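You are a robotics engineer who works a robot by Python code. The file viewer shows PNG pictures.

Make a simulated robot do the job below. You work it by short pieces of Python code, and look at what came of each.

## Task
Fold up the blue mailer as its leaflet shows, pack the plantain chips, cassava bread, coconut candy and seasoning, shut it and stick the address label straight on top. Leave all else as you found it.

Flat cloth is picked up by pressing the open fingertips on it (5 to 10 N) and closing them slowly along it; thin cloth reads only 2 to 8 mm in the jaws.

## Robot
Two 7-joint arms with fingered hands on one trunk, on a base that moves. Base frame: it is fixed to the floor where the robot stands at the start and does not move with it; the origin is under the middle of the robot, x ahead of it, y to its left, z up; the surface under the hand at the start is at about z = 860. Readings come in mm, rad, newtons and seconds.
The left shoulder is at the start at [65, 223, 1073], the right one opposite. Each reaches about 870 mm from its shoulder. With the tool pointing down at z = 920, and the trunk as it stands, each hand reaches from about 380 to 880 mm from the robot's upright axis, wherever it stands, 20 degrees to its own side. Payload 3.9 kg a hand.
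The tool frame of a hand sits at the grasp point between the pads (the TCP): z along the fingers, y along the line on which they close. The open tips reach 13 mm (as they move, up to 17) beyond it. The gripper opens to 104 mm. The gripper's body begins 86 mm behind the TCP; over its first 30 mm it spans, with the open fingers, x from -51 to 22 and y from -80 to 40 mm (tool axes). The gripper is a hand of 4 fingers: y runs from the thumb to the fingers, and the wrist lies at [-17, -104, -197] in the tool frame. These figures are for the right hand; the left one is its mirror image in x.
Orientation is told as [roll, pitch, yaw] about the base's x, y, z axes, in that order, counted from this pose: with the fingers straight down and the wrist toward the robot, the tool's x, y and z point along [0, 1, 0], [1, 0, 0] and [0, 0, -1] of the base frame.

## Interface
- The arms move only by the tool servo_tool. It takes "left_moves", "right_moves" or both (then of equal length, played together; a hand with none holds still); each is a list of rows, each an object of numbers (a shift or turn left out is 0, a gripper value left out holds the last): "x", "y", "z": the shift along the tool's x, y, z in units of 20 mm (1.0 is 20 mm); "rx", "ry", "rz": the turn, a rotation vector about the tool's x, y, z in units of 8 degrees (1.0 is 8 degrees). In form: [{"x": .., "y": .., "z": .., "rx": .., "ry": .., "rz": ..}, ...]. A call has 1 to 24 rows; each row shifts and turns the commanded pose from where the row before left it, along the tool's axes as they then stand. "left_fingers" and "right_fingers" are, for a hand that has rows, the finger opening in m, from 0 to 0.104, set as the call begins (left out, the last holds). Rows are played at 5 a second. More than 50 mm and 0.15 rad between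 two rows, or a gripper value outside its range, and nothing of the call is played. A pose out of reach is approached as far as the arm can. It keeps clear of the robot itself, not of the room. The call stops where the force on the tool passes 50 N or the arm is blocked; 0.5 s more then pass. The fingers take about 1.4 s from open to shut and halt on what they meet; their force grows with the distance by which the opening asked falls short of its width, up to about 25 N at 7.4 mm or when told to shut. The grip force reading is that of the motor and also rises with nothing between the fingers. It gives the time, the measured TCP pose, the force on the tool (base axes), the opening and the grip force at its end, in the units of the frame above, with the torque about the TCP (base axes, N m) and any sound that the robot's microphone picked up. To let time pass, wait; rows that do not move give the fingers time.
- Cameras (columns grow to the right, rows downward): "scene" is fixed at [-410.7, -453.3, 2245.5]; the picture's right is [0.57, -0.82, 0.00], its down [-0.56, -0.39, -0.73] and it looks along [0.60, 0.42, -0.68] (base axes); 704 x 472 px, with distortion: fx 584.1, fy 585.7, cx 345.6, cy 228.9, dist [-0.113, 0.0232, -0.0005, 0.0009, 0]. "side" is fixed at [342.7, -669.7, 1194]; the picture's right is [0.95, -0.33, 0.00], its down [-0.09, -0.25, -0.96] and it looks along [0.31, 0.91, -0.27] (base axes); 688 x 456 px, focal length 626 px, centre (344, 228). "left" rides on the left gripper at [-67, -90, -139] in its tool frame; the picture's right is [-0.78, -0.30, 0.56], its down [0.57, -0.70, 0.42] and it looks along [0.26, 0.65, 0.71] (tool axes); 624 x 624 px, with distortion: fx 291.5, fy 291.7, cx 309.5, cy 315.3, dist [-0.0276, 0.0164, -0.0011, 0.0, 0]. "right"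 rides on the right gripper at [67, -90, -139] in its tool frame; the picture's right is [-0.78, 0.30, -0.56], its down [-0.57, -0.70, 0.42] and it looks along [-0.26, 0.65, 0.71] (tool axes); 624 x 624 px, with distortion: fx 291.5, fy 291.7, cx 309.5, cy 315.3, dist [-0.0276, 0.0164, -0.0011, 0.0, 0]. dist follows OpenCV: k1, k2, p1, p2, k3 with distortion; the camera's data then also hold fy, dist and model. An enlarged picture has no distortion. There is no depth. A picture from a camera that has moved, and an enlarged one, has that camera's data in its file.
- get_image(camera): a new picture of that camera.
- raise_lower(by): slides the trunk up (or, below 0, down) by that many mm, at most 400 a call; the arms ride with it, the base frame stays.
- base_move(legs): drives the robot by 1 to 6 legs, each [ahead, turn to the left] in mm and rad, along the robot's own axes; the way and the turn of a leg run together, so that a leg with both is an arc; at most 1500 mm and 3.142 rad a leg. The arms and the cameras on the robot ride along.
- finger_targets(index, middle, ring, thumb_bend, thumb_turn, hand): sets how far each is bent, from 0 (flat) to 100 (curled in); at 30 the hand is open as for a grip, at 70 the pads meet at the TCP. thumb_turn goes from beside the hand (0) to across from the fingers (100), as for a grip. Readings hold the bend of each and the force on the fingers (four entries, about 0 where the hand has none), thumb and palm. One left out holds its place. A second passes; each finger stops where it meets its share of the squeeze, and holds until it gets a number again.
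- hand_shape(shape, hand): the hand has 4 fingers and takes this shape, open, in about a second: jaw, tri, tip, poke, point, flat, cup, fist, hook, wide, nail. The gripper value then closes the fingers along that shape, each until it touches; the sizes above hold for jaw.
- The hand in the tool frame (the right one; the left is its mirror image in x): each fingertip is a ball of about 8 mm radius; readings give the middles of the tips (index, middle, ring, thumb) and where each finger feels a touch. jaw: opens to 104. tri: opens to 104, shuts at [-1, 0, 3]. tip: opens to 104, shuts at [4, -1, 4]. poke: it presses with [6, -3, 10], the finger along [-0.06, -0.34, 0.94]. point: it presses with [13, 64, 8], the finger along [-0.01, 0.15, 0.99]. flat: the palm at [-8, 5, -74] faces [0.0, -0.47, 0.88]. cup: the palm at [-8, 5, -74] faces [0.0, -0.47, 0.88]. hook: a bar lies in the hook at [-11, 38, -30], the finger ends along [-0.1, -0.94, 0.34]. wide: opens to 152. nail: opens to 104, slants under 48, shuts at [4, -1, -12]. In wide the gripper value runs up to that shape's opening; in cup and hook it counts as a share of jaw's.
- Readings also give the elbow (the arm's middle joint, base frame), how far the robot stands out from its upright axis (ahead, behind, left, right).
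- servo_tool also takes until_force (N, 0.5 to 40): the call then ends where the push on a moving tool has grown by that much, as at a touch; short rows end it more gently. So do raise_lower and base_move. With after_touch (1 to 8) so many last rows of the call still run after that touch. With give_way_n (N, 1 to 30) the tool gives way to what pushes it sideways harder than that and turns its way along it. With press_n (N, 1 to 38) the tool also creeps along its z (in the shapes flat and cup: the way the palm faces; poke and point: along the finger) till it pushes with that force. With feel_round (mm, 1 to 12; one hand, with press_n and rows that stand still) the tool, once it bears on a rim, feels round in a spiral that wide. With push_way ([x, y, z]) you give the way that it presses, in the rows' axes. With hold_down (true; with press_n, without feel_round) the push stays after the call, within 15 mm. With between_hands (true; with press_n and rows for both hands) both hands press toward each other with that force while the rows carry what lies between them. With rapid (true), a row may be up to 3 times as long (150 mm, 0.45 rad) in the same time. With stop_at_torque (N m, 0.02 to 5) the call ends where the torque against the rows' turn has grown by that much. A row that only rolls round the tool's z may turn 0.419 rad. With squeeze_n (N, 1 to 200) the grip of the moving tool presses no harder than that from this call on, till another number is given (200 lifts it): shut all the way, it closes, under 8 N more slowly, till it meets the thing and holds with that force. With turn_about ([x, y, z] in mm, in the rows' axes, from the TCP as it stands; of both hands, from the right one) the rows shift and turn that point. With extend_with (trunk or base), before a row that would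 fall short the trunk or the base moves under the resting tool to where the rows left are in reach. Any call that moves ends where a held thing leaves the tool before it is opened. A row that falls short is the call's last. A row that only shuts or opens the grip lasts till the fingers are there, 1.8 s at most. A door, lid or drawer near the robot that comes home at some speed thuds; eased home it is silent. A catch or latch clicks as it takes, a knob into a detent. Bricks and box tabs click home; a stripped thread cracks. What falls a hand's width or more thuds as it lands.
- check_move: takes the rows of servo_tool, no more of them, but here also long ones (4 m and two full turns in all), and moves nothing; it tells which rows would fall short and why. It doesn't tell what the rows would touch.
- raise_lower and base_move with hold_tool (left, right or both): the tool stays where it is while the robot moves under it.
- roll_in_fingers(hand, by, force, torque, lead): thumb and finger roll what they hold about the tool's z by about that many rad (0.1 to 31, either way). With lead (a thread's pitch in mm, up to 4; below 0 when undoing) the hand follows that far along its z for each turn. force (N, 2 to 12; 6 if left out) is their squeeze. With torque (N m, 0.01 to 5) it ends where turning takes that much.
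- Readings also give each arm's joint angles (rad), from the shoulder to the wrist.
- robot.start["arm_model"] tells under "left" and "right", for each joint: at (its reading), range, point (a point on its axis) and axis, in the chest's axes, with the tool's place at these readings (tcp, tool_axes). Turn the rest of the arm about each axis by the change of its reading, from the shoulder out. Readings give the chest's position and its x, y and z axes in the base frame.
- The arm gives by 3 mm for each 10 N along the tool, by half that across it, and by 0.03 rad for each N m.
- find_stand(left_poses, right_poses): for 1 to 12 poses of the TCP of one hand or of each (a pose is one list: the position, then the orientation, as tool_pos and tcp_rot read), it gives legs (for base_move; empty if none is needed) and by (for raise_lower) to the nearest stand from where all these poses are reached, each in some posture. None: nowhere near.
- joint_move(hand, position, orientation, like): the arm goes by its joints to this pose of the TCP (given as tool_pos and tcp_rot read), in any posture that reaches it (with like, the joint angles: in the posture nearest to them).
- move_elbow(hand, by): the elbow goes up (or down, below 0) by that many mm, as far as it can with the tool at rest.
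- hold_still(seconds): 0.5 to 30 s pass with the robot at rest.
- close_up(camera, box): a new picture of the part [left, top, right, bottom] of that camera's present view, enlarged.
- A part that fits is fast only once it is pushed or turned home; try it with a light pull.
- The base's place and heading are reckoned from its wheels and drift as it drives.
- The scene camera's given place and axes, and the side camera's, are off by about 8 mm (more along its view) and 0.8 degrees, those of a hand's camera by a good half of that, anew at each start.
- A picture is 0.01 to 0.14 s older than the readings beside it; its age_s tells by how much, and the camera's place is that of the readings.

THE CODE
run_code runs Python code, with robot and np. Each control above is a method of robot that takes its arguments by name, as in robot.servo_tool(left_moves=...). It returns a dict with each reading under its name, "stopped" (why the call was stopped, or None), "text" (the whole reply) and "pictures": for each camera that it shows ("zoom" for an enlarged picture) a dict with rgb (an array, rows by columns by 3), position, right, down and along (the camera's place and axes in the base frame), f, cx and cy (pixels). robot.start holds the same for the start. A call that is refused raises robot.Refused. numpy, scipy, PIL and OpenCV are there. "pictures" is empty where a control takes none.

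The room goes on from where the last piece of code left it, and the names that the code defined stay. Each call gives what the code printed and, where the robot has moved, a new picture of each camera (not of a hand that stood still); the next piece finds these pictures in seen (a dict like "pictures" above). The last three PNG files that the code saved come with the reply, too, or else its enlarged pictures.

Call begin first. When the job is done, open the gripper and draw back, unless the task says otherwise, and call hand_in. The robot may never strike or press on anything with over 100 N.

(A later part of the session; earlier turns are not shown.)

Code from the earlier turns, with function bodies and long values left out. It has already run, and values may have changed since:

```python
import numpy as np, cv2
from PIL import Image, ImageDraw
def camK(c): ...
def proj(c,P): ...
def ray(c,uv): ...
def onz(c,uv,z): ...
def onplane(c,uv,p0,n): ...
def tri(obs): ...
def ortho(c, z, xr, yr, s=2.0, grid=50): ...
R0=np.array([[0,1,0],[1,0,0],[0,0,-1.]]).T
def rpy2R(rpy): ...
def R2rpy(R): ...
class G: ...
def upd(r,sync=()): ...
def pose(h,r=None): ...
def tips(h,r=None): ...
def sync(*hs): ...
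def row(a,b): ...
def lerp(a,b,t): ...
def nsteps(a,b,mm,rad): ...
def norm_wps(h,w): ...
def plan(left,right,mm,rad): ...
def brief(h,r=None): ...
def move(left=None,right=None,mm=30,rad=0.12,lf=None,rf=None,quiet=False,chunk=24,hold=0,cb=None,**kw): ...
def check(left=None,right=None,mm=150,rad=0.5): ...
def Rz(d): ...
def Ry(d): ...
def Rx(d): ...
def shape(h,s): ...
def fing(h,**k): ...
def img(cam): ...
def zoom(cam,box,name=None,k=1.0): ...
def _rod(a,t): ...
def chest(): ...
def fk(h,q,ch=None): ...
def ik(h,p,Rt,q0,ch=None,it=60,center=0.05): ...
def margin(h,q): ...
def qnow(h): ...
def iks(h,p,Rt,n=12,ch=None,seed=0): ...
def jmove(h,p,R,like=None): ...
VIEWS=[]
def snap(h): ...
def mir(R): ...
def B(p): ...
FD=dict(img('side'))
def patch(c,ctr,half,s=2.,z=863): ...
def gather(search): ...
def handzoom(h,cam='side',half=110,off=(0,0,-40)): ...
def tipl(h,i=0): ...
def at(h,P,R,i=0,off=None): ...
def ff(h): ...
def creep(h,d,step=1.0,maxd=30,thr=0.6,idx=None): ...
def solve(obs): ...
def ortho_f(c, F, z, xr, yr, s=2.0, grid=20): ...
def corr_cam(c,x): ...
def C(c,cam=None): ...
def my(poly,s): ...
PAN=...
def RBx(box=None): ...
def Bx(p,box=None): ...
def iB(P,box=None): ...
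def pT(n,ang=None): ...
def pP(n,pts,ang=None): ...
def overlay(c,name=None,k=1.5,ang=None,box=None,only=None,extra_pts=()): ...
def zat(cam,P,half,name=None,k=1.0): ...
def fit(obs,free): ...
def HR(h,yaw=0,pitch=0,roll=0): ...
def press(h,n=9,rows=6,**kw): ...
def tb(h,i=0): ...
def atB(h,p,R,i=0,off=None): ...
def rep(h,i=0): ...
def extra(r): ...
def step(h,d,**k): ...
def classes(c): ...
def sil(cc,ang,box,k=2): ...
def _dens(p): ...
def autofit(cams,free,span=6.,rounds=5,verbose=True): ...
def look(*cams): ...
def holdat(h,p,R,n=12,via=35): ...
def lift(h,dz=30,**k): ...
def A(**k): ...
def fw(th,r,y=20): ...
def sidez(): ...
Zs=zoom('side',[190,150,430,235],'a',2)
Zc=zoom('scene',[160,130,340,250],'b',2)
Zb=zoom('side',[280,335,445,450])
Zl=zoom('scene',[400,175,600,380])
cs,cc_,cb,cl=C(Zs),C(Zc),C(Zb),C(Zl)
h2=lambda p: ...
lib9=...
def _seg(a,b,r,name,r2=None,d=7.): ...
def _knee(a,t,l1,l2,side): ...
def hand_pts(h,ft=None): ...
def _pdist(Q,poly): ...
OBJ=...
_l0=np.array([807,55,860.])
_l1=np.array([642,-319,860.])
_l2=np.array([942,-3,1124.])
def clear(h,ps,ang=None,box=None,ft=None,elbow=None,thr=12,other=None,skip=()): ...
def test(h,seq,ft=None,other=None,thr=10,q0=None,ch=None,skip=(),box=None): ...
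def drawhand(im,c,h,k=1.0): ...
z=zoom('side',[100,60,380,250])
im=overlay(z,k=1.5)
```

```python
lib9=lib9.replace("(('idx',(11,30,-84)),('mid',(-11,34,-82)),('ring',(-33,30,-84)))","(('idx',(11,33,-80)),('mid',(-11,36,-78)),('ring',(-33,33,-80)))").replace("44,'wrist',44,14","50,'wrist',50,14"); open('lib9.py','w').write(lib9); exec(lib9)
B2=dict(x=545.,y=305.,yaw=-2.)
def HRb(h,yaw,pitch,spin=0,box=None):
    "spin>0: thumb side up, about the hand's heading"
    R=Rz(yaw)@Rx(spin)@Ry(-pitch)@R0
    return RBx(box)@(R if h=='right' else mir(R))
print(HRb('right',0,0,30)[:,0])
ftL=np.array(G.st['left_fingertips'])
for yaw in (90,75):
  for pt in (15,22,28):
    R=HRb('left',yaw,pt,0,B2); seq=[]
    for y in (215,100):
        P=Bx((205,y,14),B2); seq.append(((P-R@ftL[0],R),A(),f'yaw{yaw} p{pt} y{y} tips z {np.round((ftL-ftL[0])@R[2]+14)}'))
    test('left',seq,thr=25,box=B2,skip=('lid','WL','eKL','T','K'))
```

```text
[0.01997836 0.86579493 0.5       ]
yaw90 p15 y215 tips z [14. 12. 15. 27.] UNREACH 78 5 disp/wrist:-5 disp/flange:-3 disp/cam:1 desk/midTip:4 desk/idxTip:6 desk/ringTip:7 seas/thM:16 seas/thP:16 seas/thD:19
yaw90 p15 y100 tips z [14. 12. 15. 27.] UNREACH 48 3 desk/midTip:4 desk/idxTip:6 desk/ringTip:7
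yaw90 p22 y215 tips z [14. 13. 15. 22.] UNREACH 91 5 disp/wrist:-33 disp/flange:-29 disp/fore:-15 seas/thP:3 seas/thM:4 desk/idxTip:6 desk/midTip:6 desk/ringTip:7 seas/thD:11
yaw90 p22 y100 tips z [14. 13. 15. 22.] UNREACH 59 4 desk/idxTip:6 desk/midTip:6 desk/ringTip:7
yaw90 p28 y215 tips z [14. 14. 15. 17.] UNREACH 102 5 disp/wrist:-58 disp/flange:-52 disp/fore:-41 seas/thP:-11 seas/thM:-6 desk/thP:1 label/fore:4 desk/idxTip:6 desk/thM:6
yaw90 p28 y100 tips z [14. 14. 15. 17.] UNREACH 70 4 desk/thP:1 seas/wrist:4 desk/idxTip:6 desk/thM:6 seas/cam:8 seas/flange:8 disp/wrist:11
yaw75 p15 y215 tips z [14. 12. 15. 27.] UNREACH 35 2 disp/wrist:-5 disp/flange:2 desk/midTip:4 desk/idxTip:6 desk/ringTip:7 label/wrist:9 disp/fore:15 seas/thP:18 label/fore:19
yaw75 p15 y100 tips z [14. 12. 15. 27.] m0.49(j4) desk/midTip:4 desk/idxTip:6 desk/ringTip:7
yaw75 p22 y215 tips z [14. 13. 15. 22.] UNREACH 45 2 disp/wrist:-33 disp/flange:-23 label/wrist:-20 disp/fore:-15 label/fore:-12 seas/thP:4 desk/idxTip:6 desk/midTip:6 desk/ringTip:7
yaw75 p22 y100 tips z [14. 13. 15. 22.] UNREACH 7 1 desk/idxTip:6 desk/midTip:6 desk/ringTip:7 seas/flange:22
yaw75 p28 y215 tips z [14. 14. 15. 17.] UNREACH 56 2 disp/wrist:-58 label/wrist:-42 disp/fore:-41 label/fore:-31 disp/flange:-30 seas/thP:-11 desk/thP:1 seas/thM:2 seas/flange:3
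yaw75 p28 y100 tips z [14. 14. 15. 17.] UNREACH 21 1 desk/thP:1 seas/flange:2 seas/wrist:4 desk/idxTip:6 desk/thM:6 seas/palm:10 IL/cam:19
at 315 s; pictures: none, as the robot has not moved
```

```python
ftR=ftL*[-1,1,1]
B2=dict(x=550.,y=355.,yaw=-2.)
ch=(np.array([40.3,283.8,1150]),chest()[1])
for yaw in (85,72):
  for pt in (14,21):
    R=HRb('right',yaw,pt,0,B2); seq=[]
    for y in (-215,-100):
        P=Bx((205,y,14),B2); seq.append(((P-R@ftR[0],R),A(),f'yaw{yaw} p{pt} y{y}'))
    test('right',seq,ft=ftR,thr=40,box=B2,skip=('lid','WR','eKR','T','K'),ch=ch)
print('sweep')
def kpt(th,r,y,n=-9.0): # point behind back wall/lid (straight chain)
    t=np.radians(th); return np.array([81+r*np.cos(t)-n*np.sin(t),y,1.5+r*np.sin(t)+n*np.cos(t)])
seq=[]
for th,r,yaw,pt,sp in ((12,125,80,20,0),(25,125,85,26,0),(40,120,88,32,0),(55,118,90,35,0),(70,118,92,35,0),(85,118,95,35,0)):
    R=HRb('right',yaw,pt,sp,B2); P=Bx(kpt(th,r,-100),B2); seq.append(((P-R@ftR[0],R),A(K=th),f'th{th}'))
test('right',seq,ft=ftR,thr=8,box=B2,ch=ch)
print('handshake')
ftJ=np.array([[14,73.3,-3.8],[-10.9,76.4,0],[-36,73.7,-4.8],ftR[3]])
seq=[]
for th,r,yaw,pt,sp in ((60,110,100,35,70),(75,100,100,35,75),(90,95,100,35,80),(105,95,100,35,70),(120,95,100,35,60)):
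    R=HRb('right',yaw,pt,sp,B2); P=Bx(kpt(th,r,-100),B2); seq.append(((P-R@ftJ[0],R),A(K=th),f'th{th}'))
test('right',seq,ft=ftJ,thr=8,box=B2,ch=ch)
```

```text
yaw85 p14 y-215 UNREACH 33 3 leaflet/wrist:2 desk/midTip:4 desk/idxTip:6 desk/ringTip:7 leaflet/fore:12 leaflet/flange:13
yaw85 p14 y-100 UNREACH 21 2 desk/midTip:4 desk/idxTip:6 desk/ringTip:7 leaflet/wrist:39
yaw85 p21 y-215 UNREACH 44 3 leaflet/wrist:-15 leaflet/fore:-6 leaflet/flange:-2 desk/midTip:5 desk/idxTip:6 desk/ringTip:7
yaw85 p21 y-100 UNREACH 30 2 desk/midTip:5 desk/idxTip:6 desk/ringTip:7 leaflet/wrist:23 leaflet/fore:32 leaflet/flange:36
yaw72 p14 y-215 m0.32(j4) desk/midTip:4 desk/idxTip:6 desk/ringTip:7
yaw72 p14 y-100 m0.52(j4) desk/midTip:4 desk/idxTip:6 desk/ringTip:7
yaw72 p21 y-215 m0.22(j4) desk/midTip:5 desk/idxTip:6 desk/ringTip:7 leaflet/wrist:29 cass/cam:34 leaflet/flange:36 leaflet/ringP:38
yaw72 p21 y-100 m0.48(j4) desk/midTip:5 desk/idxTip:6 desk/ringTip:7 IR/cam:40
sweep
th12 UNREACH 9 1 WR/midM:-9 WR/midP:-9 WR/ringM:-9 lid/idxD:-8 lid/idxM:-3 lid/midM:-1 eKR/thTip:6 eKR/thD:7
th25 UNREACH 24 1 WR/midP:-11 WR/ringP:-7 lid/idxD:-7 WR/idxM:-6 lid/idxM:-6 lid/idxTip:0
th40 UNREACH 16 1 WR/idxD:-9 WR/idxM:-9 WR/idxP:-8 lid/idxD:-7 lid/idxM:-7 lid/idxTip:0
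th55 UNREACH 4 1 WR/idxM:-10 WR/idxP:-10 WR/idxD:-6 lid/idxD:-5 lid/idxM:-5 lid/idxTip:0
th70 m0.48(j4) WR/idxM:-4 WR/idxP:-4 WR/idxD:-3 lid/idxD:-2 lid/idxM:-2 lid/idxTip:0
th85 m0.68(j6) lid/idxD:0 lid/idxTip:0 WR/idxD:1 WR/idxM:1 lid/idxM:1 WR/thD:2
handshake
th60 UNREACH 59 4 leaflet/wrist:-21 leaflet/fore:-5 WR/thTip:-2 WR/thD:0 lid/idxTip:0 WR/idxTip:6 lid/idxD:6
th75 UNREACH 32 4 lid/idxTip:0 leaflet/wrist:1 WR/idxTip:6 lid/idxD:7
th90 UNREACH 15 3 lid/idxTip:0 K/midTip:2 WR/idxTip:6 K/idxTip:7 lid/midTip:7
th105 m0.11(j6) K/midTip:0 lid/idxTip:0 K/ringTip:5 WR/idxTip:6 lid/midTip:6 K/idxTip:7
th120 m0.27(j6) K/midTip:-2 lid/idxTip:0 K/ringTip:1 lid/midTip:4 K/midD:5 WR/idxTip:6
at 315 s; pictures: none, as the robot has not moved
```

```python
move(right=(Bx((-100,-60,200)),None),quiet=True)
move(right=(Bx((-60,-200,220)),HR('right',20,0)),left=(Bx((-60,200,220)),HR('left',20,0)),quiet=True)
shape('left','jaw'); shape('right','flat')
b0=dict(G.box); autofit(look('left','right'),['x','y','yaw'],2); bh0=dict(G.box); G.box=dict(b0)
autofit([sidez(),zoom('side',[330,195,540,310]),zoom('scene',[235,185,430,335])],['x','y','yaw'],2); b0=dict(G.box)
r=upd(robot.base_move(legs=[[70,0]]),('left','right')); print(r['stopped'],r['robot x, y, heading'],r['chest position'])
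move(right=(Bx((-30,-200,220)),HR('right',20,0)),left=(Bx((-30,200,220)),HR('left',20,0)))
autofit(look('left','right'),['x','y','yaw'],2)
overlay(look('left')[0],'a',1.3)
```

```text
fit {'x': 588.6, 'y': 330.2, 'yaw': -1.5}
fit {'x': 588.2, 'y': 330.2, 'yaw': -1.5}
None [115.7, 276.5, -0.095] [116.0, 274.5, 1206.1]
  >> ['left hand out of reach, approached as far as the arm can: row 1 (row 1: joint 2, 4 at its end (1 is at the shoulder); short by 8.0 mm and 0.0 rad)']
  STOP: None
L p=[588.6, 525.3, 1076.2] err=[0.0, 0.0, 0.0] rerr=0.0 F=[0.5, -0.1, 0.6] w=101.3 ff=[0.1, 0.0, 0.0, 0.1, 0.1, 0.0] elb=[202.0, 661.0, 1444.0]
R p=[571.1, 131.0, 1080.0] err=[0.0, 0.0, 0.0] rerr=0.0 F=[-0.5, 0.9, 0.1] w=0.0 ff=[0.1, 0.0, 0.0, 0.0, 0.1, 0.0] elb=[302.0, -214.0, 1199.0]
fit {'x': 589.5, 'y': 332.2, 'yaw': -1.8}
at 325 s; pictures: scene, right, left, side, a.png
```

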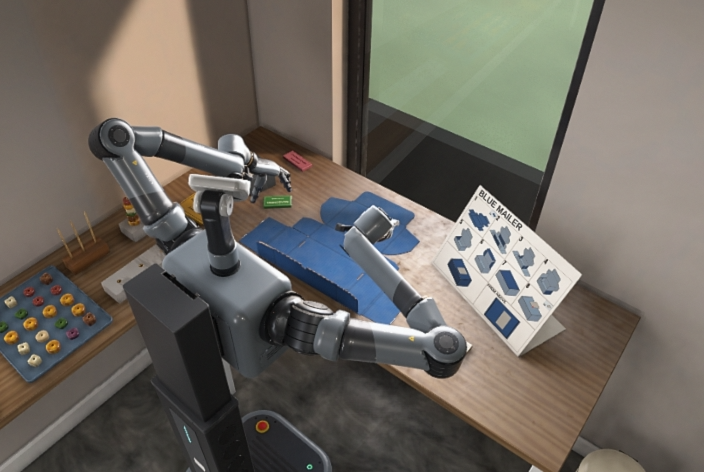

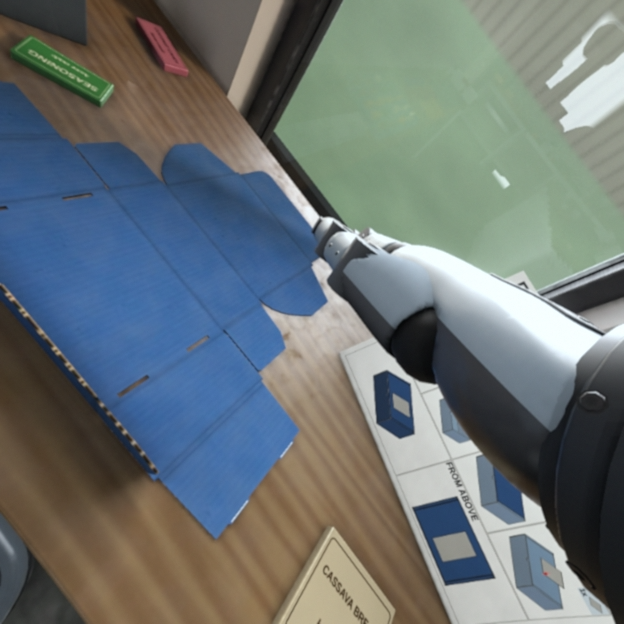

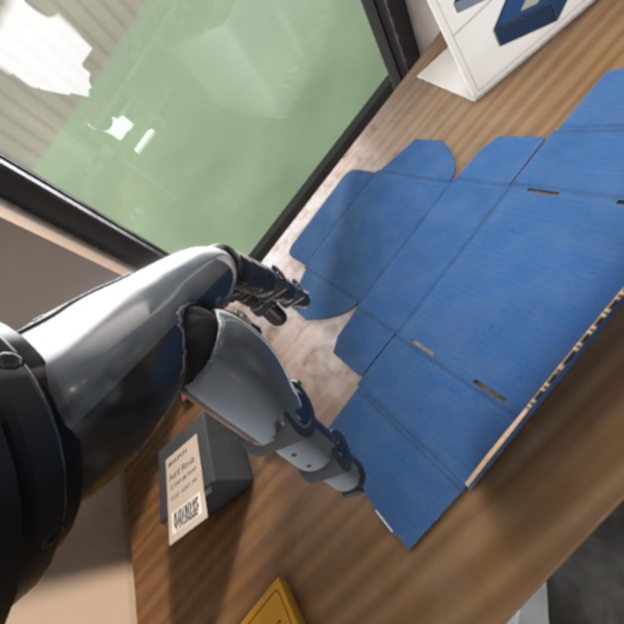

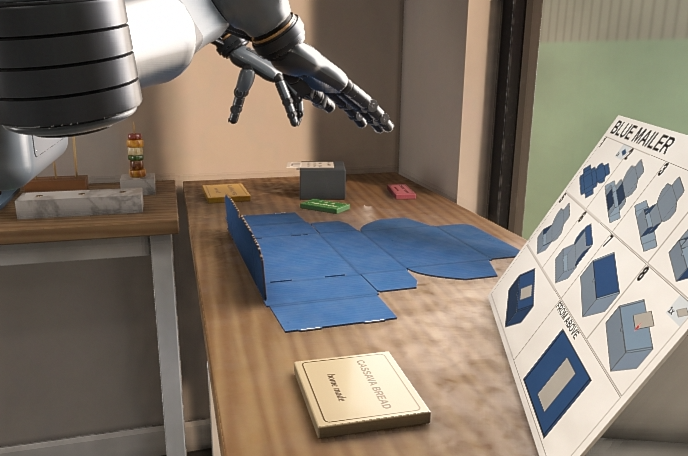

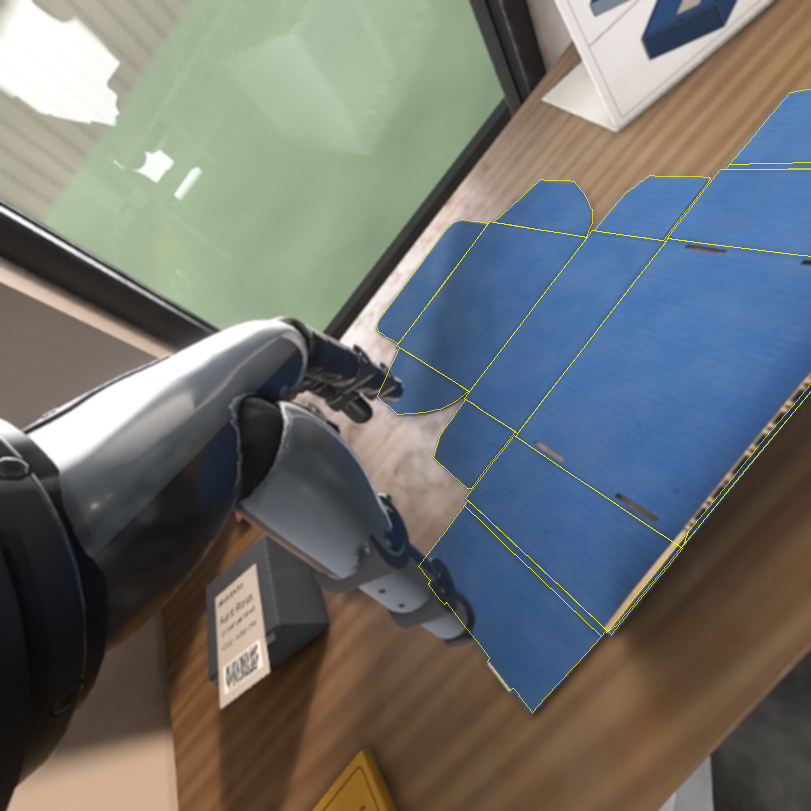

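```python
fing('right',thumb_turn=0,thumb_bend=0); upd(robot.hold_still(seconds=1)); ftR=np.array(G.st['right_fingertips']); print(ftR.tolist())
B2=dict(x=560.,y=362.,yaw=-2.)
print(qnow('left'),qnow('right'))
for cz in (1206,1280):
    ch=(np.array([116,274.5,cz]),chest()[1]); print('chest',cz)
    qL=[0.95,1.5,-0.74,2.19,1.2,-1.2,1.0]
    seq=[((Bx((-83,-30,130)),HR('left',0,0,0)),A(),'above'),((Bx((-83,-30,60)),HR('left',0,0)),A(),'pinch'),((Bx((-50,-30,190),B2),HR('left',0,-22)),A(),'lifted'),((Bx((-83,-30,60),B2),HR('left',0,0)),A(),'down'),
         ((Bx((-5,120,5),B2),HR('left',88,8)),A(),'hold')]
    test('left',seq,ch=ch,q0=qL,thr=-50)
    seq=[]
    for th,r,y,yaw,pt,sp in ((5,105,-215,70,14,0),(5,105,-100,75,20,0),(20,102,-100,82,24,0),(35,98,-100,90,28,5),(50,85,-100,96,32,10),(70,72,-100,98,35,10),(90,72,-100,98,35,10),(105,72,-100,98,35,10),(122,72,-100,98,35,10)):
        R=HRb('right',yaw,pt,sp,B2); P=kpt(th,r,y); P[2]=max(P[2],13); P=Bx(P,B2); seq.append(((P-R@ftR[0],R),A(K=th),f'th{th}'))
    test('right',seq,ft=ftR,thr=12,box=B2,ch=ch)
```

```text
[[17.5, 95.4, -23.8], [-11.3, 105.9, -19.1], [-38.8, 96.2, -24.1], [108.2, -42.8, -87.5]]
[ 0.278  2.553 -0.307  2.505  1.958 -0.328  0.469] [ 0.883  1.311 -0.696  2.508  1.11  -1.326  0.974]
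chest 1206
above UNREACH 28 0 
pinch m0.17(j4) 
lifted UNREACH 128 31 
down m0.06(j4) 
hold m0.43(j4) 
th5 m0.95(j6) desk/midTip:3 desk/idxTip:6 desk/ringTip:6
th5 m0.86(j2) lid/midD:-8 lid/midTip:-8 WR/ringTip:-7 lid/idxTip:-7 WR/midD:-5 WR/ringD:-4 desk/midTip:5 desk/idxTip:6 desk/ringTip:6
th20 m0.79(j2) WR/ringP:-11 WR/midP:-10 WR/ringM:-8 lid/idxD:-7 lid/idxM:-5 lid/idxTip:0
th35 m0.61(j6) WR/idxD:-9 WR/idxM:-9 lid/idxD:-8 lid/idxM:-8 WR/idxP:-7 lid/idxTip:0 K/idxTip:9
th50 m0.49(j6) WR/idxM:-6 WR/idxP:-6 WR/idxD:-4 lid/idxD:-4 lid/idxM:-4 K/idxTip:0 lid/idxTip:0 K/idxD:2 K/idxM:7
th70 m0.51(j6) K/idxD:0 K/idxTip:0 K/idxM:1 WR/idxD:1 WR/idxM:1 lid/idxD:1 lid/idxM:1 WR/idxP:4 eKR/idxD:4
th90 m0.55(j6) K/idxTip:0 K/idxD:2 lid/idxD:3 lid/idxTip:4 K/idxM:5 WR/idxD:5 WR/idxM:5 lid/idxM:5 eKR/idxD:7
th105 m0.57(j6) K/idxTip:0 K/idxD:4 lid/idxTip:4 lid/idxD:5 WR/idxD:6 K/idxM:8 WR/idxM:8 lid/idxM:8 eKR/idxD:9
th122 m0.59(j6) K/idxTip:0 lid/idxTip:4 K/idxD:5 lid/idxD:7 WR/idxD:8 K/idxM:10 WR/idxTip:10 WR/idxM:11 eKR/idxD:11
chest 1280
above m0.17(j4) 
pinch m0.27(j4) 
lifted UNREACH 48 12 
down m0.17(j4) 
hold m0.57(j4) 
th5 m0.96(j6) desk/midTip:3 desk/idxTip:6 desk/ringTip:6
th5 m0.72(j2) lid/midD:-8 lid/midTip:-8 WR/ringTip:-7 lid/idxTip:-7 WR/midD:-5 WR/ringD:-4 desk/midTip:5 desk/idxTip:6 desk/ringTip:6
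th20 m0.64(j2) WR/ringP:-11 WR/midP:-10 WR/ringM:-8 lid/idxD:-7 lid/idxM:-5 lid/idxTip:0
th35 UNREACH 13 0 WR/idxD:-9 WR/idxM:-9 lid/idxD:-8 lid/idxM:-8 WR/idxP:-7 lid/idxTip:0 K/idxTip:9
th50 UNREACH 20 1 WR/idxM:-6 WR/idxP:-6 WR/idxD:-4 lid/idxD:-4 lid/idxM:-4 K/idxTip:0 lid/idxTip:0 K/idxD:2 K/idxM:7
th70 UNREACH 10 0 K/idxD:0 K/idxTip:0 K/idxM:1 WR/idxD:1 WR/idxM:1 lid/idxD:1 lid/idxM:1 WR/idxP:4 eKR/idxD:4
th90 UNREACH 22 4 K/idxTip:0 K/idxD:2 lid/idxD:3 lid/idxTip:4 K/idxM:5 WR/idxD:5 WR/idxM:5 lid/idxM:5 eKR/idxD:7
th105 UNREACH 71 14 K/idxTip:0 K/idxD:4 lid/idxTip:4 lid/idxD:5 WR/idxD:6 K/idxM:8 WR/idxM:8 lid/idxM:8 eKR/idxD:9
th122 UNREACH 118 25 K/idxTip:0 lid/idxTip:4 K/idxD:5 lid/idxD:7 WR/idxD:8 K/idxM:10 WR/idxTip:10 WR/idxM:11 eKR/idxD:11
at 328 s; pictures: scene, right, side
```

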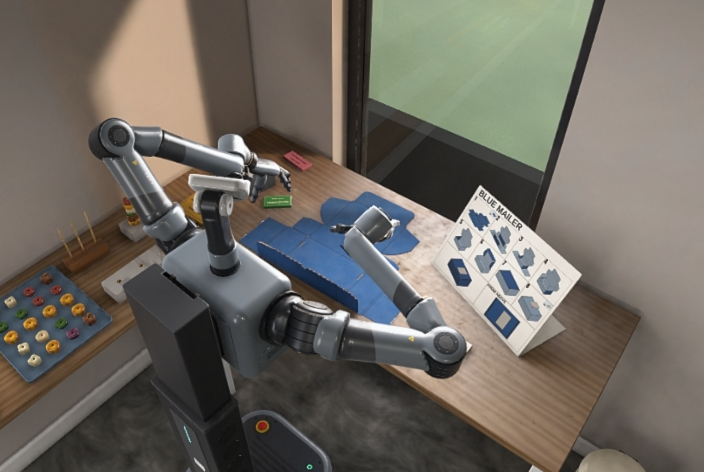

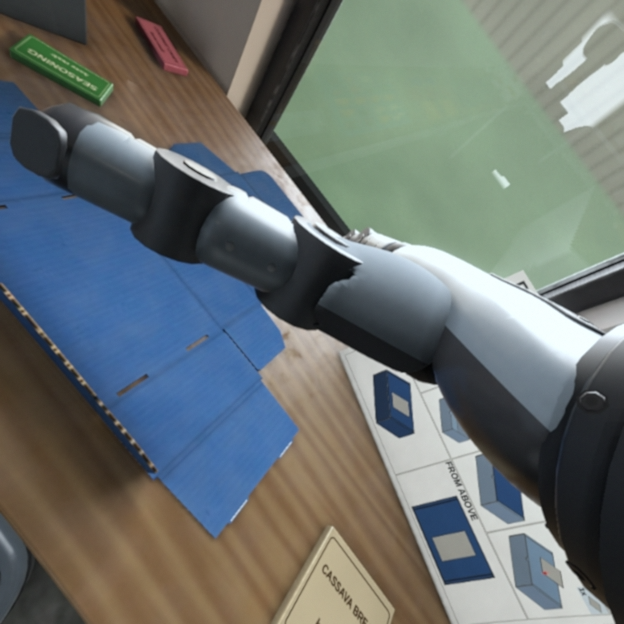

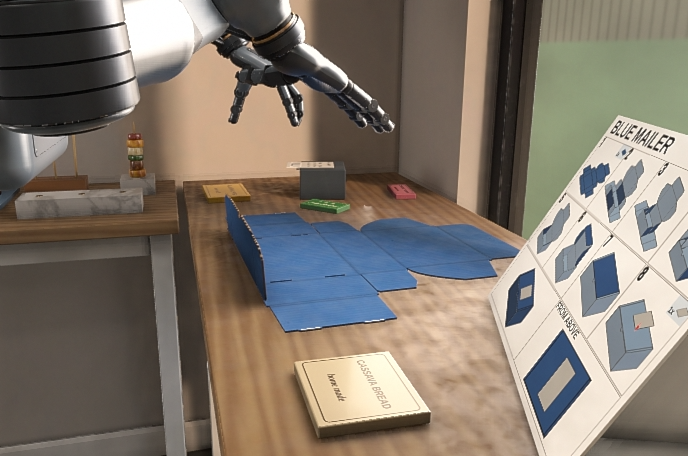

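```python
B2=dict(x=575.,y=366.,yaw=-2.)
for cz in (1240,1300):
    ch=(np.array([116,274.5,cz]),chest()[1]); print('chest',cz)
    for lab,p,R in (('pinch',Bx((-83,-50,60)),HR('left',0,0)),('lift0',Bx((-50,-50,190),B2),HR('left',0,0)),('lift-15',Bx((-50,-50,190),B2),HR('left',0,-15)),('lift-25',Bx((-50,-50,190),B2),HR('left',0,-25))):
        print(lab,[(np.round(q,1).tolist(),round(margin('left',q).min(),2),np.round(fk('left',q,ch)[2][3]).tolist()) for q in iks('left',p,R,10,ch)])
```

```text
chest 1240
pinch [([-0.3, 0.0, -0.5, 2.4, 2.8, 1.6, -2.8], np.float64(0.07), [149.0, 484.0, 955.0]), ([-0.3, -0.0, -0.8, 2.3, -0.6, -1.5, 0.6], np.float64(0.25), [142.0, 466.0, 957.0]), ([1.8, 0.7, -2.0, 2.3, -2.3, 1.2, -0.9], np.float64(0.25), [496.0, 533.0, 1355.0])]
lift0 [([2.0, 1.2, -1.8, 2.4, -1.9, 1.2, -1.4], np.float64(0.12), [421.0, 638.0, 1411.0]), ([0.0, -0.2, -0.7, 2.4, -0.6, -2.0, 0.3], np.float64(0.03), [234.0, 403.0, 964.0]), ([-1.1, 2.5, 1.4, 2.3, -1.9, 1.2, -1.5], np.float64(0.03), [387.0, 647.0, 1392.0])]
lift-15 [([-1.1, 2.5, 1.3, 2.5, 1.4, -1.1, 1.7], np.float64(0.03), [383.0, 655.0, 1388.0]), ([1.7, 1.3, -1.5, 2.2, -1.7, 1.3, -1.7], np.float64(0.29), [432.0, 665.0, 1352.0])]
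lift-25 [([2.0, 1.2, -1.9, 2.5, 1.6, -1.1, 1.6], np.float64(0.04), [418.0, 649.0, 1402.0]), ([1.7, 1.2, -1.5, 2.1, -1.5, 1.3, -1.9], np.float64(0.42), [439.0, 662.0, 1342.0]), ([1.2, 1.2, -1.0, 2.5, 1.4, -1.6, 1.6], np.float64(0.05), [440.0, 679.0, 1247.0])]
chest 1300
pinch [([-0.4, 0.0, -0.5, 2.3, 2.8, 1.4, -2.8], np.float64(0.06), [124.0, 494.0, 1021.0]), ([-0.3, 0.1, -0.9, 2.2, -0.6, -1.4, 0.8], np.float64(0.35), [146.0, 514.0, 1016.0]), ([1.8, 0.6, -2.1, 2.2, -2.4, 1.2, -0.8], np.float64(0.36), [510.0, 497.0, 1381.0])]
lift0 [([1.9, 1.1, -1.9, 2.4, -2.1, 1.2, -1.2], np.float64(0.14), [452.0, 613.0, 1449.0]), ([-0.2, -0.2, -0.7, 2.4, -0.6, -1.7, 0.4], np.float64(0.14), [176.0, 423.0, 1019.0])]
lift-15 [([1.6, 1.2, -1.6, 2.2, -1.9, 1.2, -1.6], np.float64(0.3), [449.0, 657.0, 1384.0])]
lift-25 [([1.5, 1.2, -1.5, 2.1, -1.7, 1.3, -1.8], np.float64(0.43), [452.0, 657.0, 1370.0]), ([1.0, 1.1, -1.1, 2.4, 1.1, -1.6, 1.6], np.float64(0.08), [434.0, 678.0, 1253.0])]
at 328 s; pictures: none, as the robot has not moved
```

```python
r=upd(robot.raise_lower(by=70),('left','right')); print(r['chest position'])
jmove('left',Bx((-70,20,190)),HR('left',0,-10),like=[1.7,1.1,-1.7,2.2,-2.0,1.2,-1.4])
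seq=[((Bx((-83,-40,130)),HR('left',0,0,0)),A(),'above'),((Bx((-83,-40,60)),HR('left',0,0)),A(),'pinch'),((Bx((-50,-40,190),B2),HR('left',0,-22)),A(),'lifted'),((Bx((-83,-40,60),B2),HR('left',0,0)),A(),'down'),
 ((Bx((-20,110,130),B2),HR('left',50,8)),A(),'pre'),((Bx((-20,110,5),B2),HR('left',60,8)),A(),'hold60'),((Bx((-5,120,5),B2),HR('left',75,8)),A(),'hold75'),((Bx((-5,120,5),B2),HR('left',88,8)),A(),'hold')]
test('left',seq,thr=-50)
```

```text
[112.0, 277.0, 1276.0]
L p=[519.3, 354.7, 1050.0] err=[-0.8, 0.3, 0.0] rerr=0.1 F=[-0.6, -0.4, 0.1] w=101.3 ff=[0.0, 0.1, 0.0, 0.1, 0.0, 0.1] elb=[405.0, 690.0, 1391.0] [ 1.7   1.36 -1.66  2.34 -1.91  1.18 -1.64] []
above m0.20(j4) 
pinch m0.31(j4) 
lifted m0.39(j4) 
down m0.20(j4) 
pre UNREACH 360 50 
hold60 m0.21(j3) 
hold75 m0.09(j3) 
hold m0.06(j5)
at 335 s; pictures: scene, right, left, side
```

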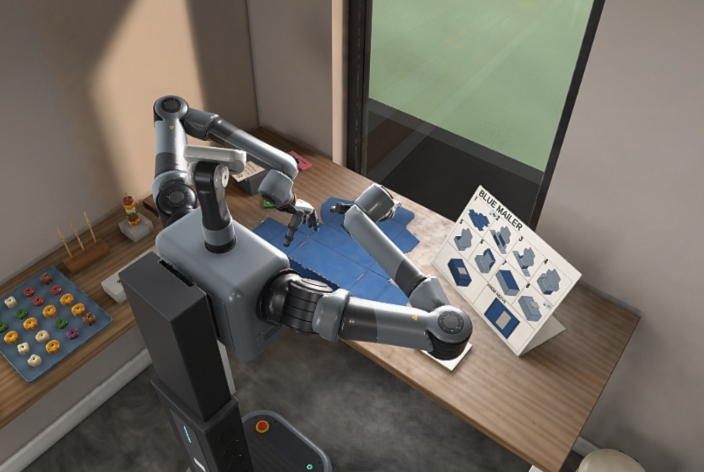

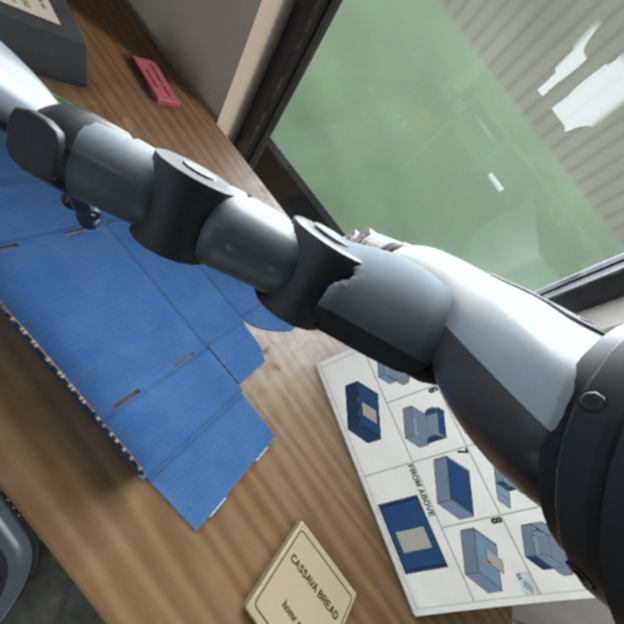

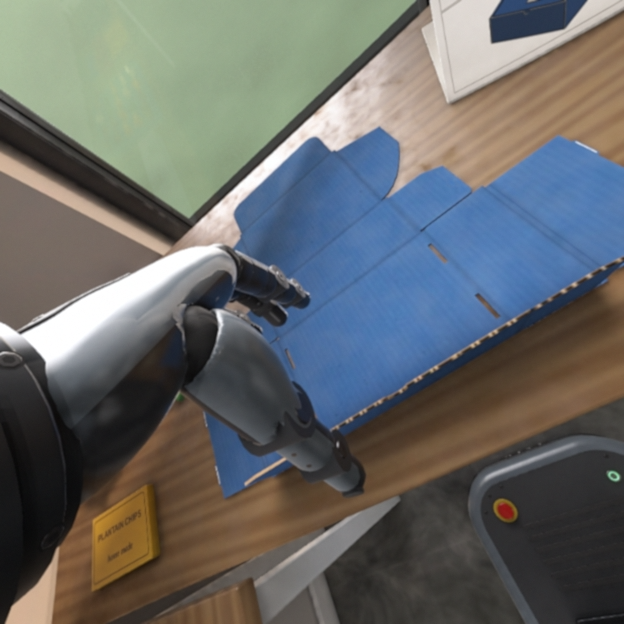

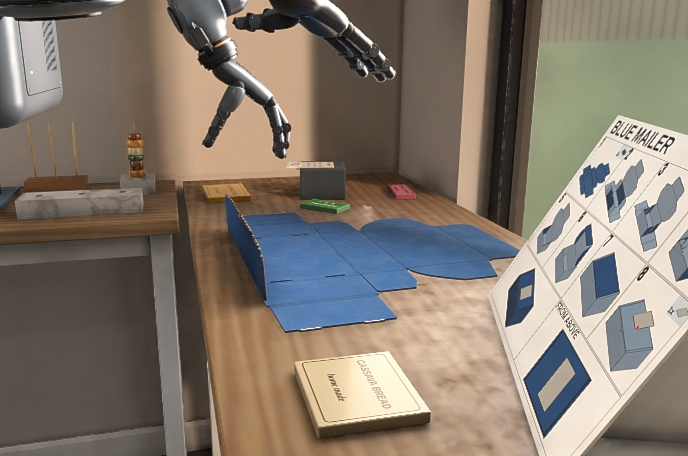

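```python
autofit(look('left')+[sidez()],['x','y','yaw'],1.5)
move(right=(Bx((20,-330,200)),HR('right',55,10)),quiet=True)
RLp=HR('left',0,3)
move(left=[(Bx((-86,-38,125)),RLp)],lf=50,quiet=True)
move(left=[(Bx((-85,-38,56)),RLp)],mm=15)
move(left=G.cmd['left'],lf=0,squeeze_n=15,hold=6); rep('left')
p0=G.cmd['left'][0].copy()
move(left=[p0+[0,0,12],p0+[-8,36,16]],mm=5); rep('left')
move(left=[(p0+[8,36,60],HR('left',0,-9)),(p0+[30,36,135],HR('left',0,-23))],mm=10); rep('left')
zoom('side',[170,110,540,345],'a',1.6)
```

```text
fit {'x': 588.9, 'y': 330.1, 'yaw': -1.6}
L p=[504.9, 294.6, 915.3] err=[2.0, 0.2, -0.7] rerr=0.2 F=[-0.3, 0.2, 0.1] w=50.1 ff=[0.0, 0.1, 0.0, 0.1, 0.0, 0.0] elb=[495.0, 578.0, 1301.0]
L p=[505.1, 294.5, 915.6] err=[2.2, 0.1, -0.4] rerr=0.2 F=[1.5, -0.6, 0.3] w=0.2 ff=[9.2, 3.7, 2.0, 0.0, 13.9, 0.1] elb=[494.0, 581.0, 1301.0]
l tip [-80.1, -44.4, 52.2] ff [9.2, 3.7, 2.0, 0.0, 13.9, 0.1] F [1.5, -0.6, 0.3] [[-7.5, -1.4, 3.7], [11.3, -2.0, 4.2], [29.9, -0.8, 1.4], [0.2, -5.0, 3.1]]
L p=[494.3, 330.6, 933.2] err=[-0.6, 0.2, 1.2] rerr=0.3 F=[0.4, -0.6, -0.7] w=0.2 ff=[8.0, 3.8, 3.1, 0.0, 14.8, 0.1] elb=[480.0, 613.0, 1324.0]
l tip [-91.8, -8.6, 69.8] ff [8.0, 3.8, 3.1, 0.0, 14.8, 0.1] F [0.4, -0.6, -0.7] [[-7.5, -3.3, 2.9], [11.1, -2.0, 4.3], [29.7, -1.0, 1.4], [-0.2, -5.1, 3.6]]
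L p=[533.0, 331.3, 1049.7] err=[0.1, 0.9, -1.3] rerr=0.3 F=[-1.1, -0.3, -0.9] w=0.2 ff=[8.4, 3.4, 2.9, 0.0, 14.5, 0.0] elb=[432.0, 658.0, 1389.0]
l tip [-55.0, -6.8, 185.4] ff [8.4, 3.4, 2.9, 0.0, 14.5, 0.0] F [-1.1, -0.3, -0.9] [[-7.0, -1.7, 4.2], [11.3, -1.9, 4.0], [30.4, -2.5, 0.5], [-1.6, -5.7, 2.6]]
at 349 s; pictures: scene, right, left, side, a.png
```

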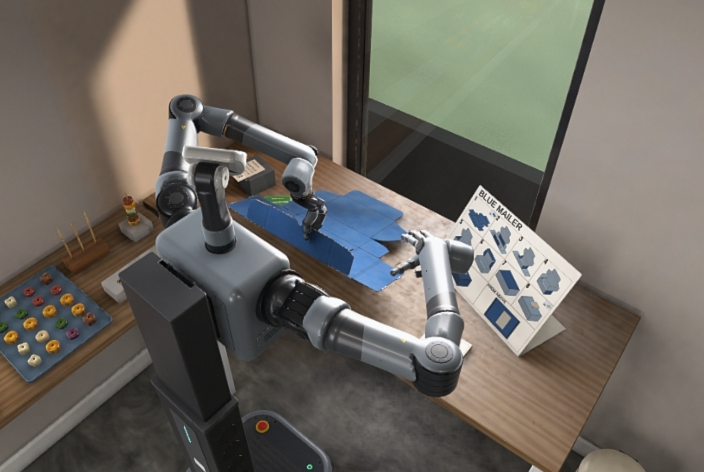

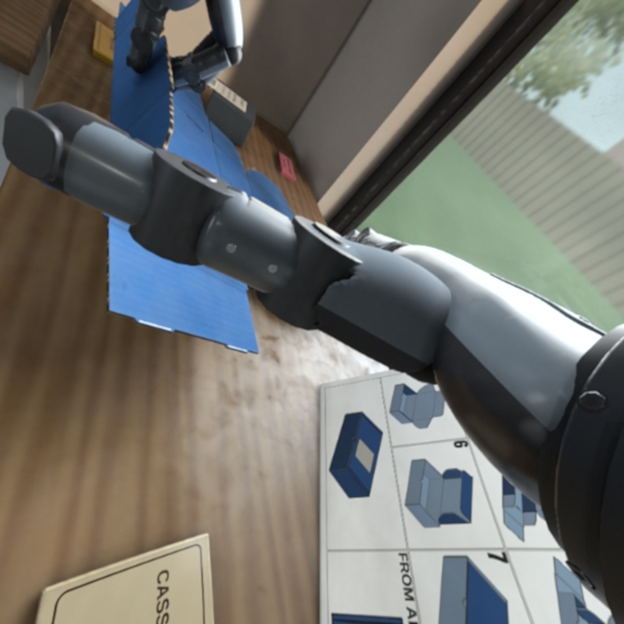

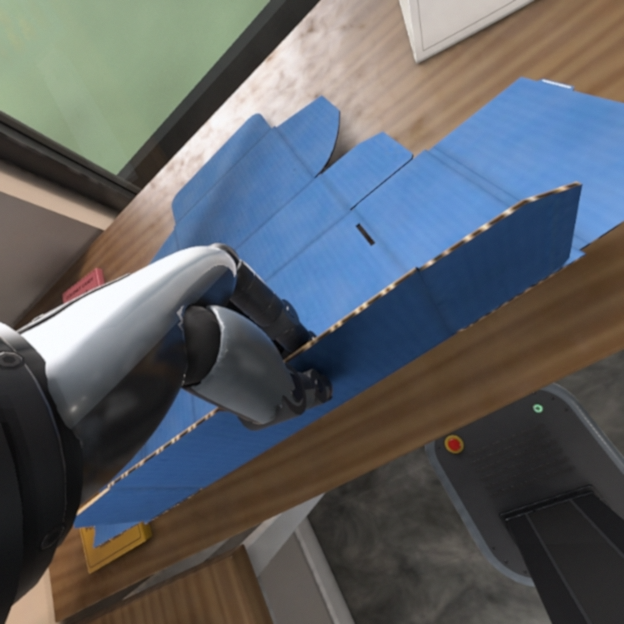

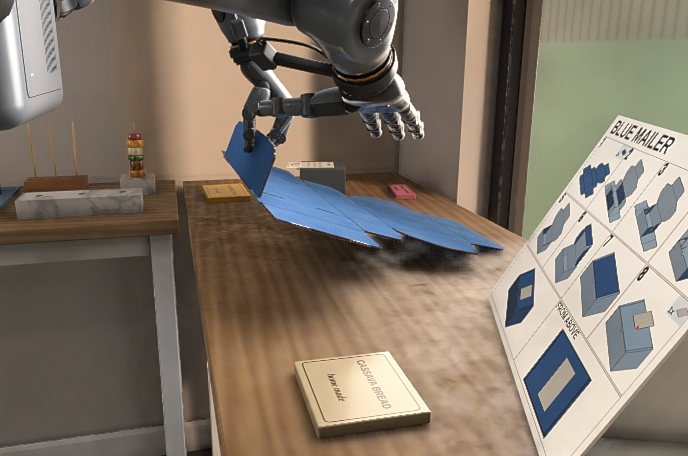

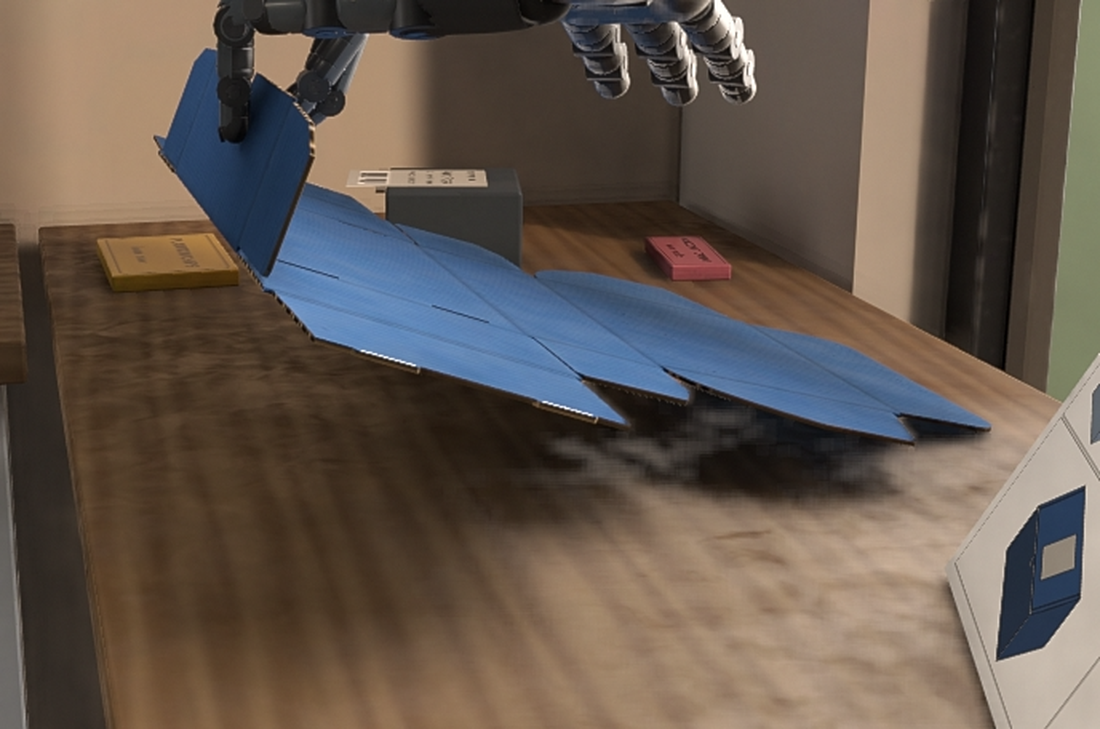

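```python
lib5=open('lib5.py').read().replace("if n=='base': return np.eye(3),np.array([0,0,1.5])","""if n=='base':
        R=Ry(ang.get('pit',0))@Rx(ang.get('rol',0)) if (ang.get('pit',0) or ang.get('rol',0)) else np.eye(3); o=np.array([-81.,0,0])
        return R,o-R@o+np.array([0,0,1.5+ang.get('dz',0)])""")
open('lib5.py','w').write(lib5); exec(lib5)
G.ang.update(pit=18.,rol=0.,dz=138.,K=2.,lid=2.); G.box.update(x=595.,y=366.)
z=zoom('side',[170,110,540,345]); zs=zoom('scene',[215,170,430,315]); cs=[z,zs]+look('left')
autofit(cs,['x','y','yaw','pit','dz','rol','K','lid'],3)
Image.fromarray(np.hstack([overlay(z,k=1),np.array(overlay(zs,k=1))[:456]])).save('a.png')
print('wing tip',pP('WR',(240,-158)),'flap corner',pP('IR',(75,-292)),pP('lid',(190,-105)))
shape('right','flat'); upd(robot.hold_still(seconds=1)); ftF=np.array(G.st['right_fingertips']); print(ftF.tolist())
```

```text
fit {'x': 590.7, 'y': 366.9, 'yaw': -2.0, 'pit': 18.2, 'dz': 135.2, 'rol': 0.0, 'K': 1.6, 'lid': 0.9}
wing tip [ 225.63608283 -158.           41.92774839] flap corner [  67.20626649 -292.           87.99558514] [ 177.49854486 -105.           55.44726902]
[[17.3, 96.4, -24.2], [-11.3, 105.9, -19.1], [-38.8, 96.2, -24.1], [42.5, 55.8, -47.5]]
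at 351 s; pictures: scene, right, side, a.png
```

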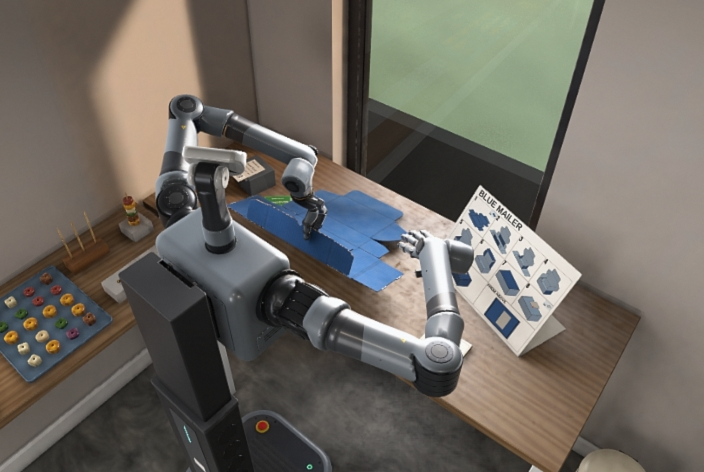

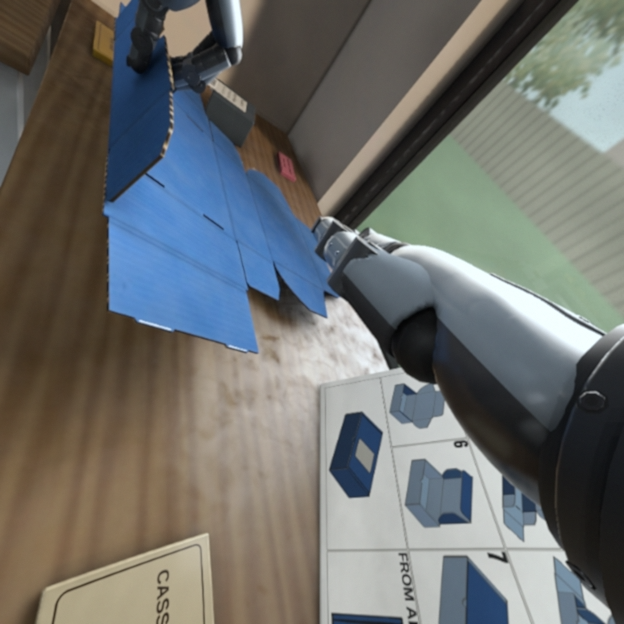

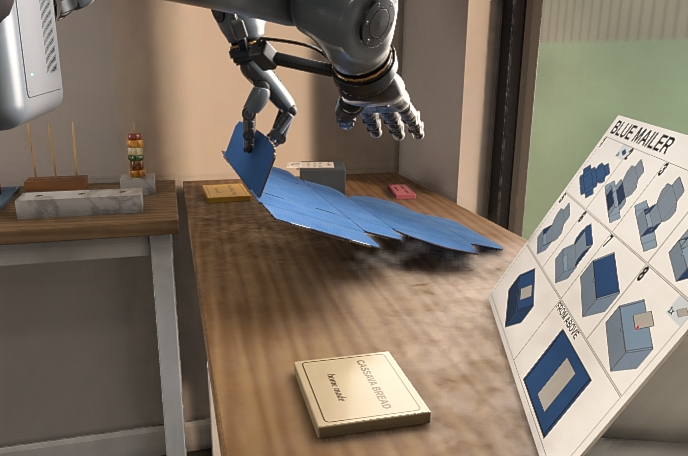

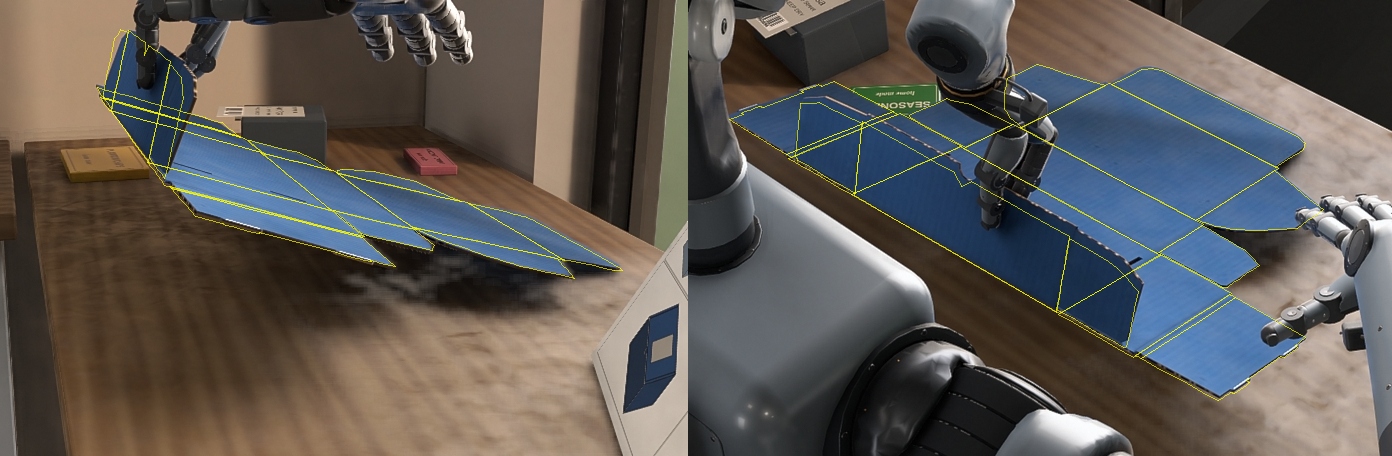

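```python
B2=dict(x=570.,y=367.,yaw=-2.)
def rp(p,yaw,pt,sp=0,ft=None,box=None):
    R=HRb('right',yaw,pt,sp,box); return (Bx(p,box)-R@(tipl('right') if ft is None else ft),R)
path=[rp((150,-260,130),58,8,0,box=B2),rp((205,-225,60),62,8,0,box=B2),rp((218,-205,18),64,9,0,box=B2),rp((230,-155,15),68,10,0,box=B2)]
seq=[(p,A(),i) for i,p in enumerate(path)]
test('right',seq,thr=45)
print('lowering')
for dz,pit in ((100,13),(70,9),(40,4),(0,-3)):
    print(dz,clear('right',path[-1],A(dz=dz,pit=pit,K=0,lid=0),dict(x=570+dz*dz/900,y=367,yaw=-2),thr=30,skip=('desk','lid','WR')))
```

```text
0 m0.73(j4) 
1 m1.01(j6) WR/midTip:36 WR/midD:43
2 m0.93(j2) desk/midTip:7 desk/midD:10 desk/ringTip:10 WR/midTip:25 WR/midD:27 WR/idxD:28 leaflet/ringP:38 leaflet/palm:39 eKR/thTip:44
3 m0.78(j2) WR/ringD:-8 WR/ringM:-8 WR/idxM:-4 desk/midTip:4 desk/ringTip:7 desk/idxTip:8 IR/cam:24 eKR/thTip:33 eKR/thD:34
lowering
100 eKR/thTip:25 eKR/thD:27
70 eKR/thTip:23 eKR/thD:26
40 eKR/thTip:25 eKR/thD:28
0 eKR/thTip:30
at 351 s; pictures: none, as the robot has not moved
```

```python
path[-1]=rp((231,-162,16),68,14,0,box=B2)
move(right=path[:2],quiet=True); move(right=path[2:],mm=10); rep('right')
im1=zoom('side',[170,110,540,345])['rgb']
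pl=G.cmd['left'][0].copy(); pe=Bx((-90,-38,57),B2)
move(left=[((pl+pe)/2+[2,0,-3],HR('left',0,-6)),(pe+[0,0,6],HR('left',0,8))],mm=8); rep('left'); rep('right')
move(left=(pe,HR('left',0,9)),mm=3); rep('left'); rep('right')
z=zoom('side',[170,110,540,345]); G.ang.update(dz=0.,pit=-5.,K=0.,lid=0.); G.box.update(B2)
autofit([z,zoom('scene',[215,170,430,315])]+look('left'),['x','y','yaw','pit','dz','rol'],2)
Image.fromarray(np.hstack([im1,overlay(z,k=1)])).save('a.png')
```

```text
R p=[776.4, 110.0, 830.4] err=[1.1, 0.1, 1.2] rerr=0.1 F=[0.6, -0.1, -0.1] w=0.0 ff=[0.0, 0.1, 0.0, 0.0, 0.0, 0.0] elb=[402.0, -44.0, 1129.0]
r tip [211.6, -162.4, 17.3] ff [0.0, 0.1, 0.0, 0.0, 0.0, 0.0] F [0.6, -0.1, -0.1] None
L p=[479.7, 331.9, 923.2] err=[1.0, -0.3, 0.2] rerr=0.1 F=[0.2, 0.3, 0.0] w=0.2 ff=[10.7, 2.1, 0.9, 0.0, 14.1, 0.1] elb=[490.0, 599.0, 1304.0]
l tip [-106.6, -45.5, 60.0] ff [10.7, 2.1, 0.9, 0.0, 14.1, 0.1] F [0.2, 0.3, 0.0] [[-7.0, -2.0, 2.8], [11.2, -3.2, 2.4], [29.4, -3.7, -0.1], [0.3, -4.7, 2.7]]
r tip [212.8, -165.2, 17.8] ff [0.6, 0.0, 0.1, 0.1, 0.0, 0.1] F [-0.4, -0.5, -0.9] [[16.2, 100.3, -30.3], None, None, None]
L p=[479.3, 333.7, 917.2] err=[0.6, 1.5, 0.2] rerr=0.3 F=[0.2, -0.1, 0.9] w=0.2 ff=[10.3, 2.4, 1.2, 0.1, 13.8, 0.0] elb=[495.0, 578.0, 1309.0]
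l tip [-107.0, -43.7, 54.0] ff [10.3, 2.4, 1.2, 0.1, 13.8, 0.0] F [0.2, -0.1, 0.9] [[-7.4, -2.5, 3.4], [10.3, -2.7, 3.1], [29.5, -3.6, 0.8], [0.2, -4.6, 2.5]]
r tip [211.4, -164.1, 18.5] ff [0.6, 0.1, 0.0, 0.1, 0.1, 0.0] F [-0.2, -0.8, -0.6] [[16.2, 99.7, -30.4], None, None, None]
fit {'x': 558.1, 'y': 373.1, 'yaw': 2.2, 'pit': -3.5, 'dz': 0.5, 'rol': 0.1}
at 362 s; pictures: scene, right, left, side, a.png
```

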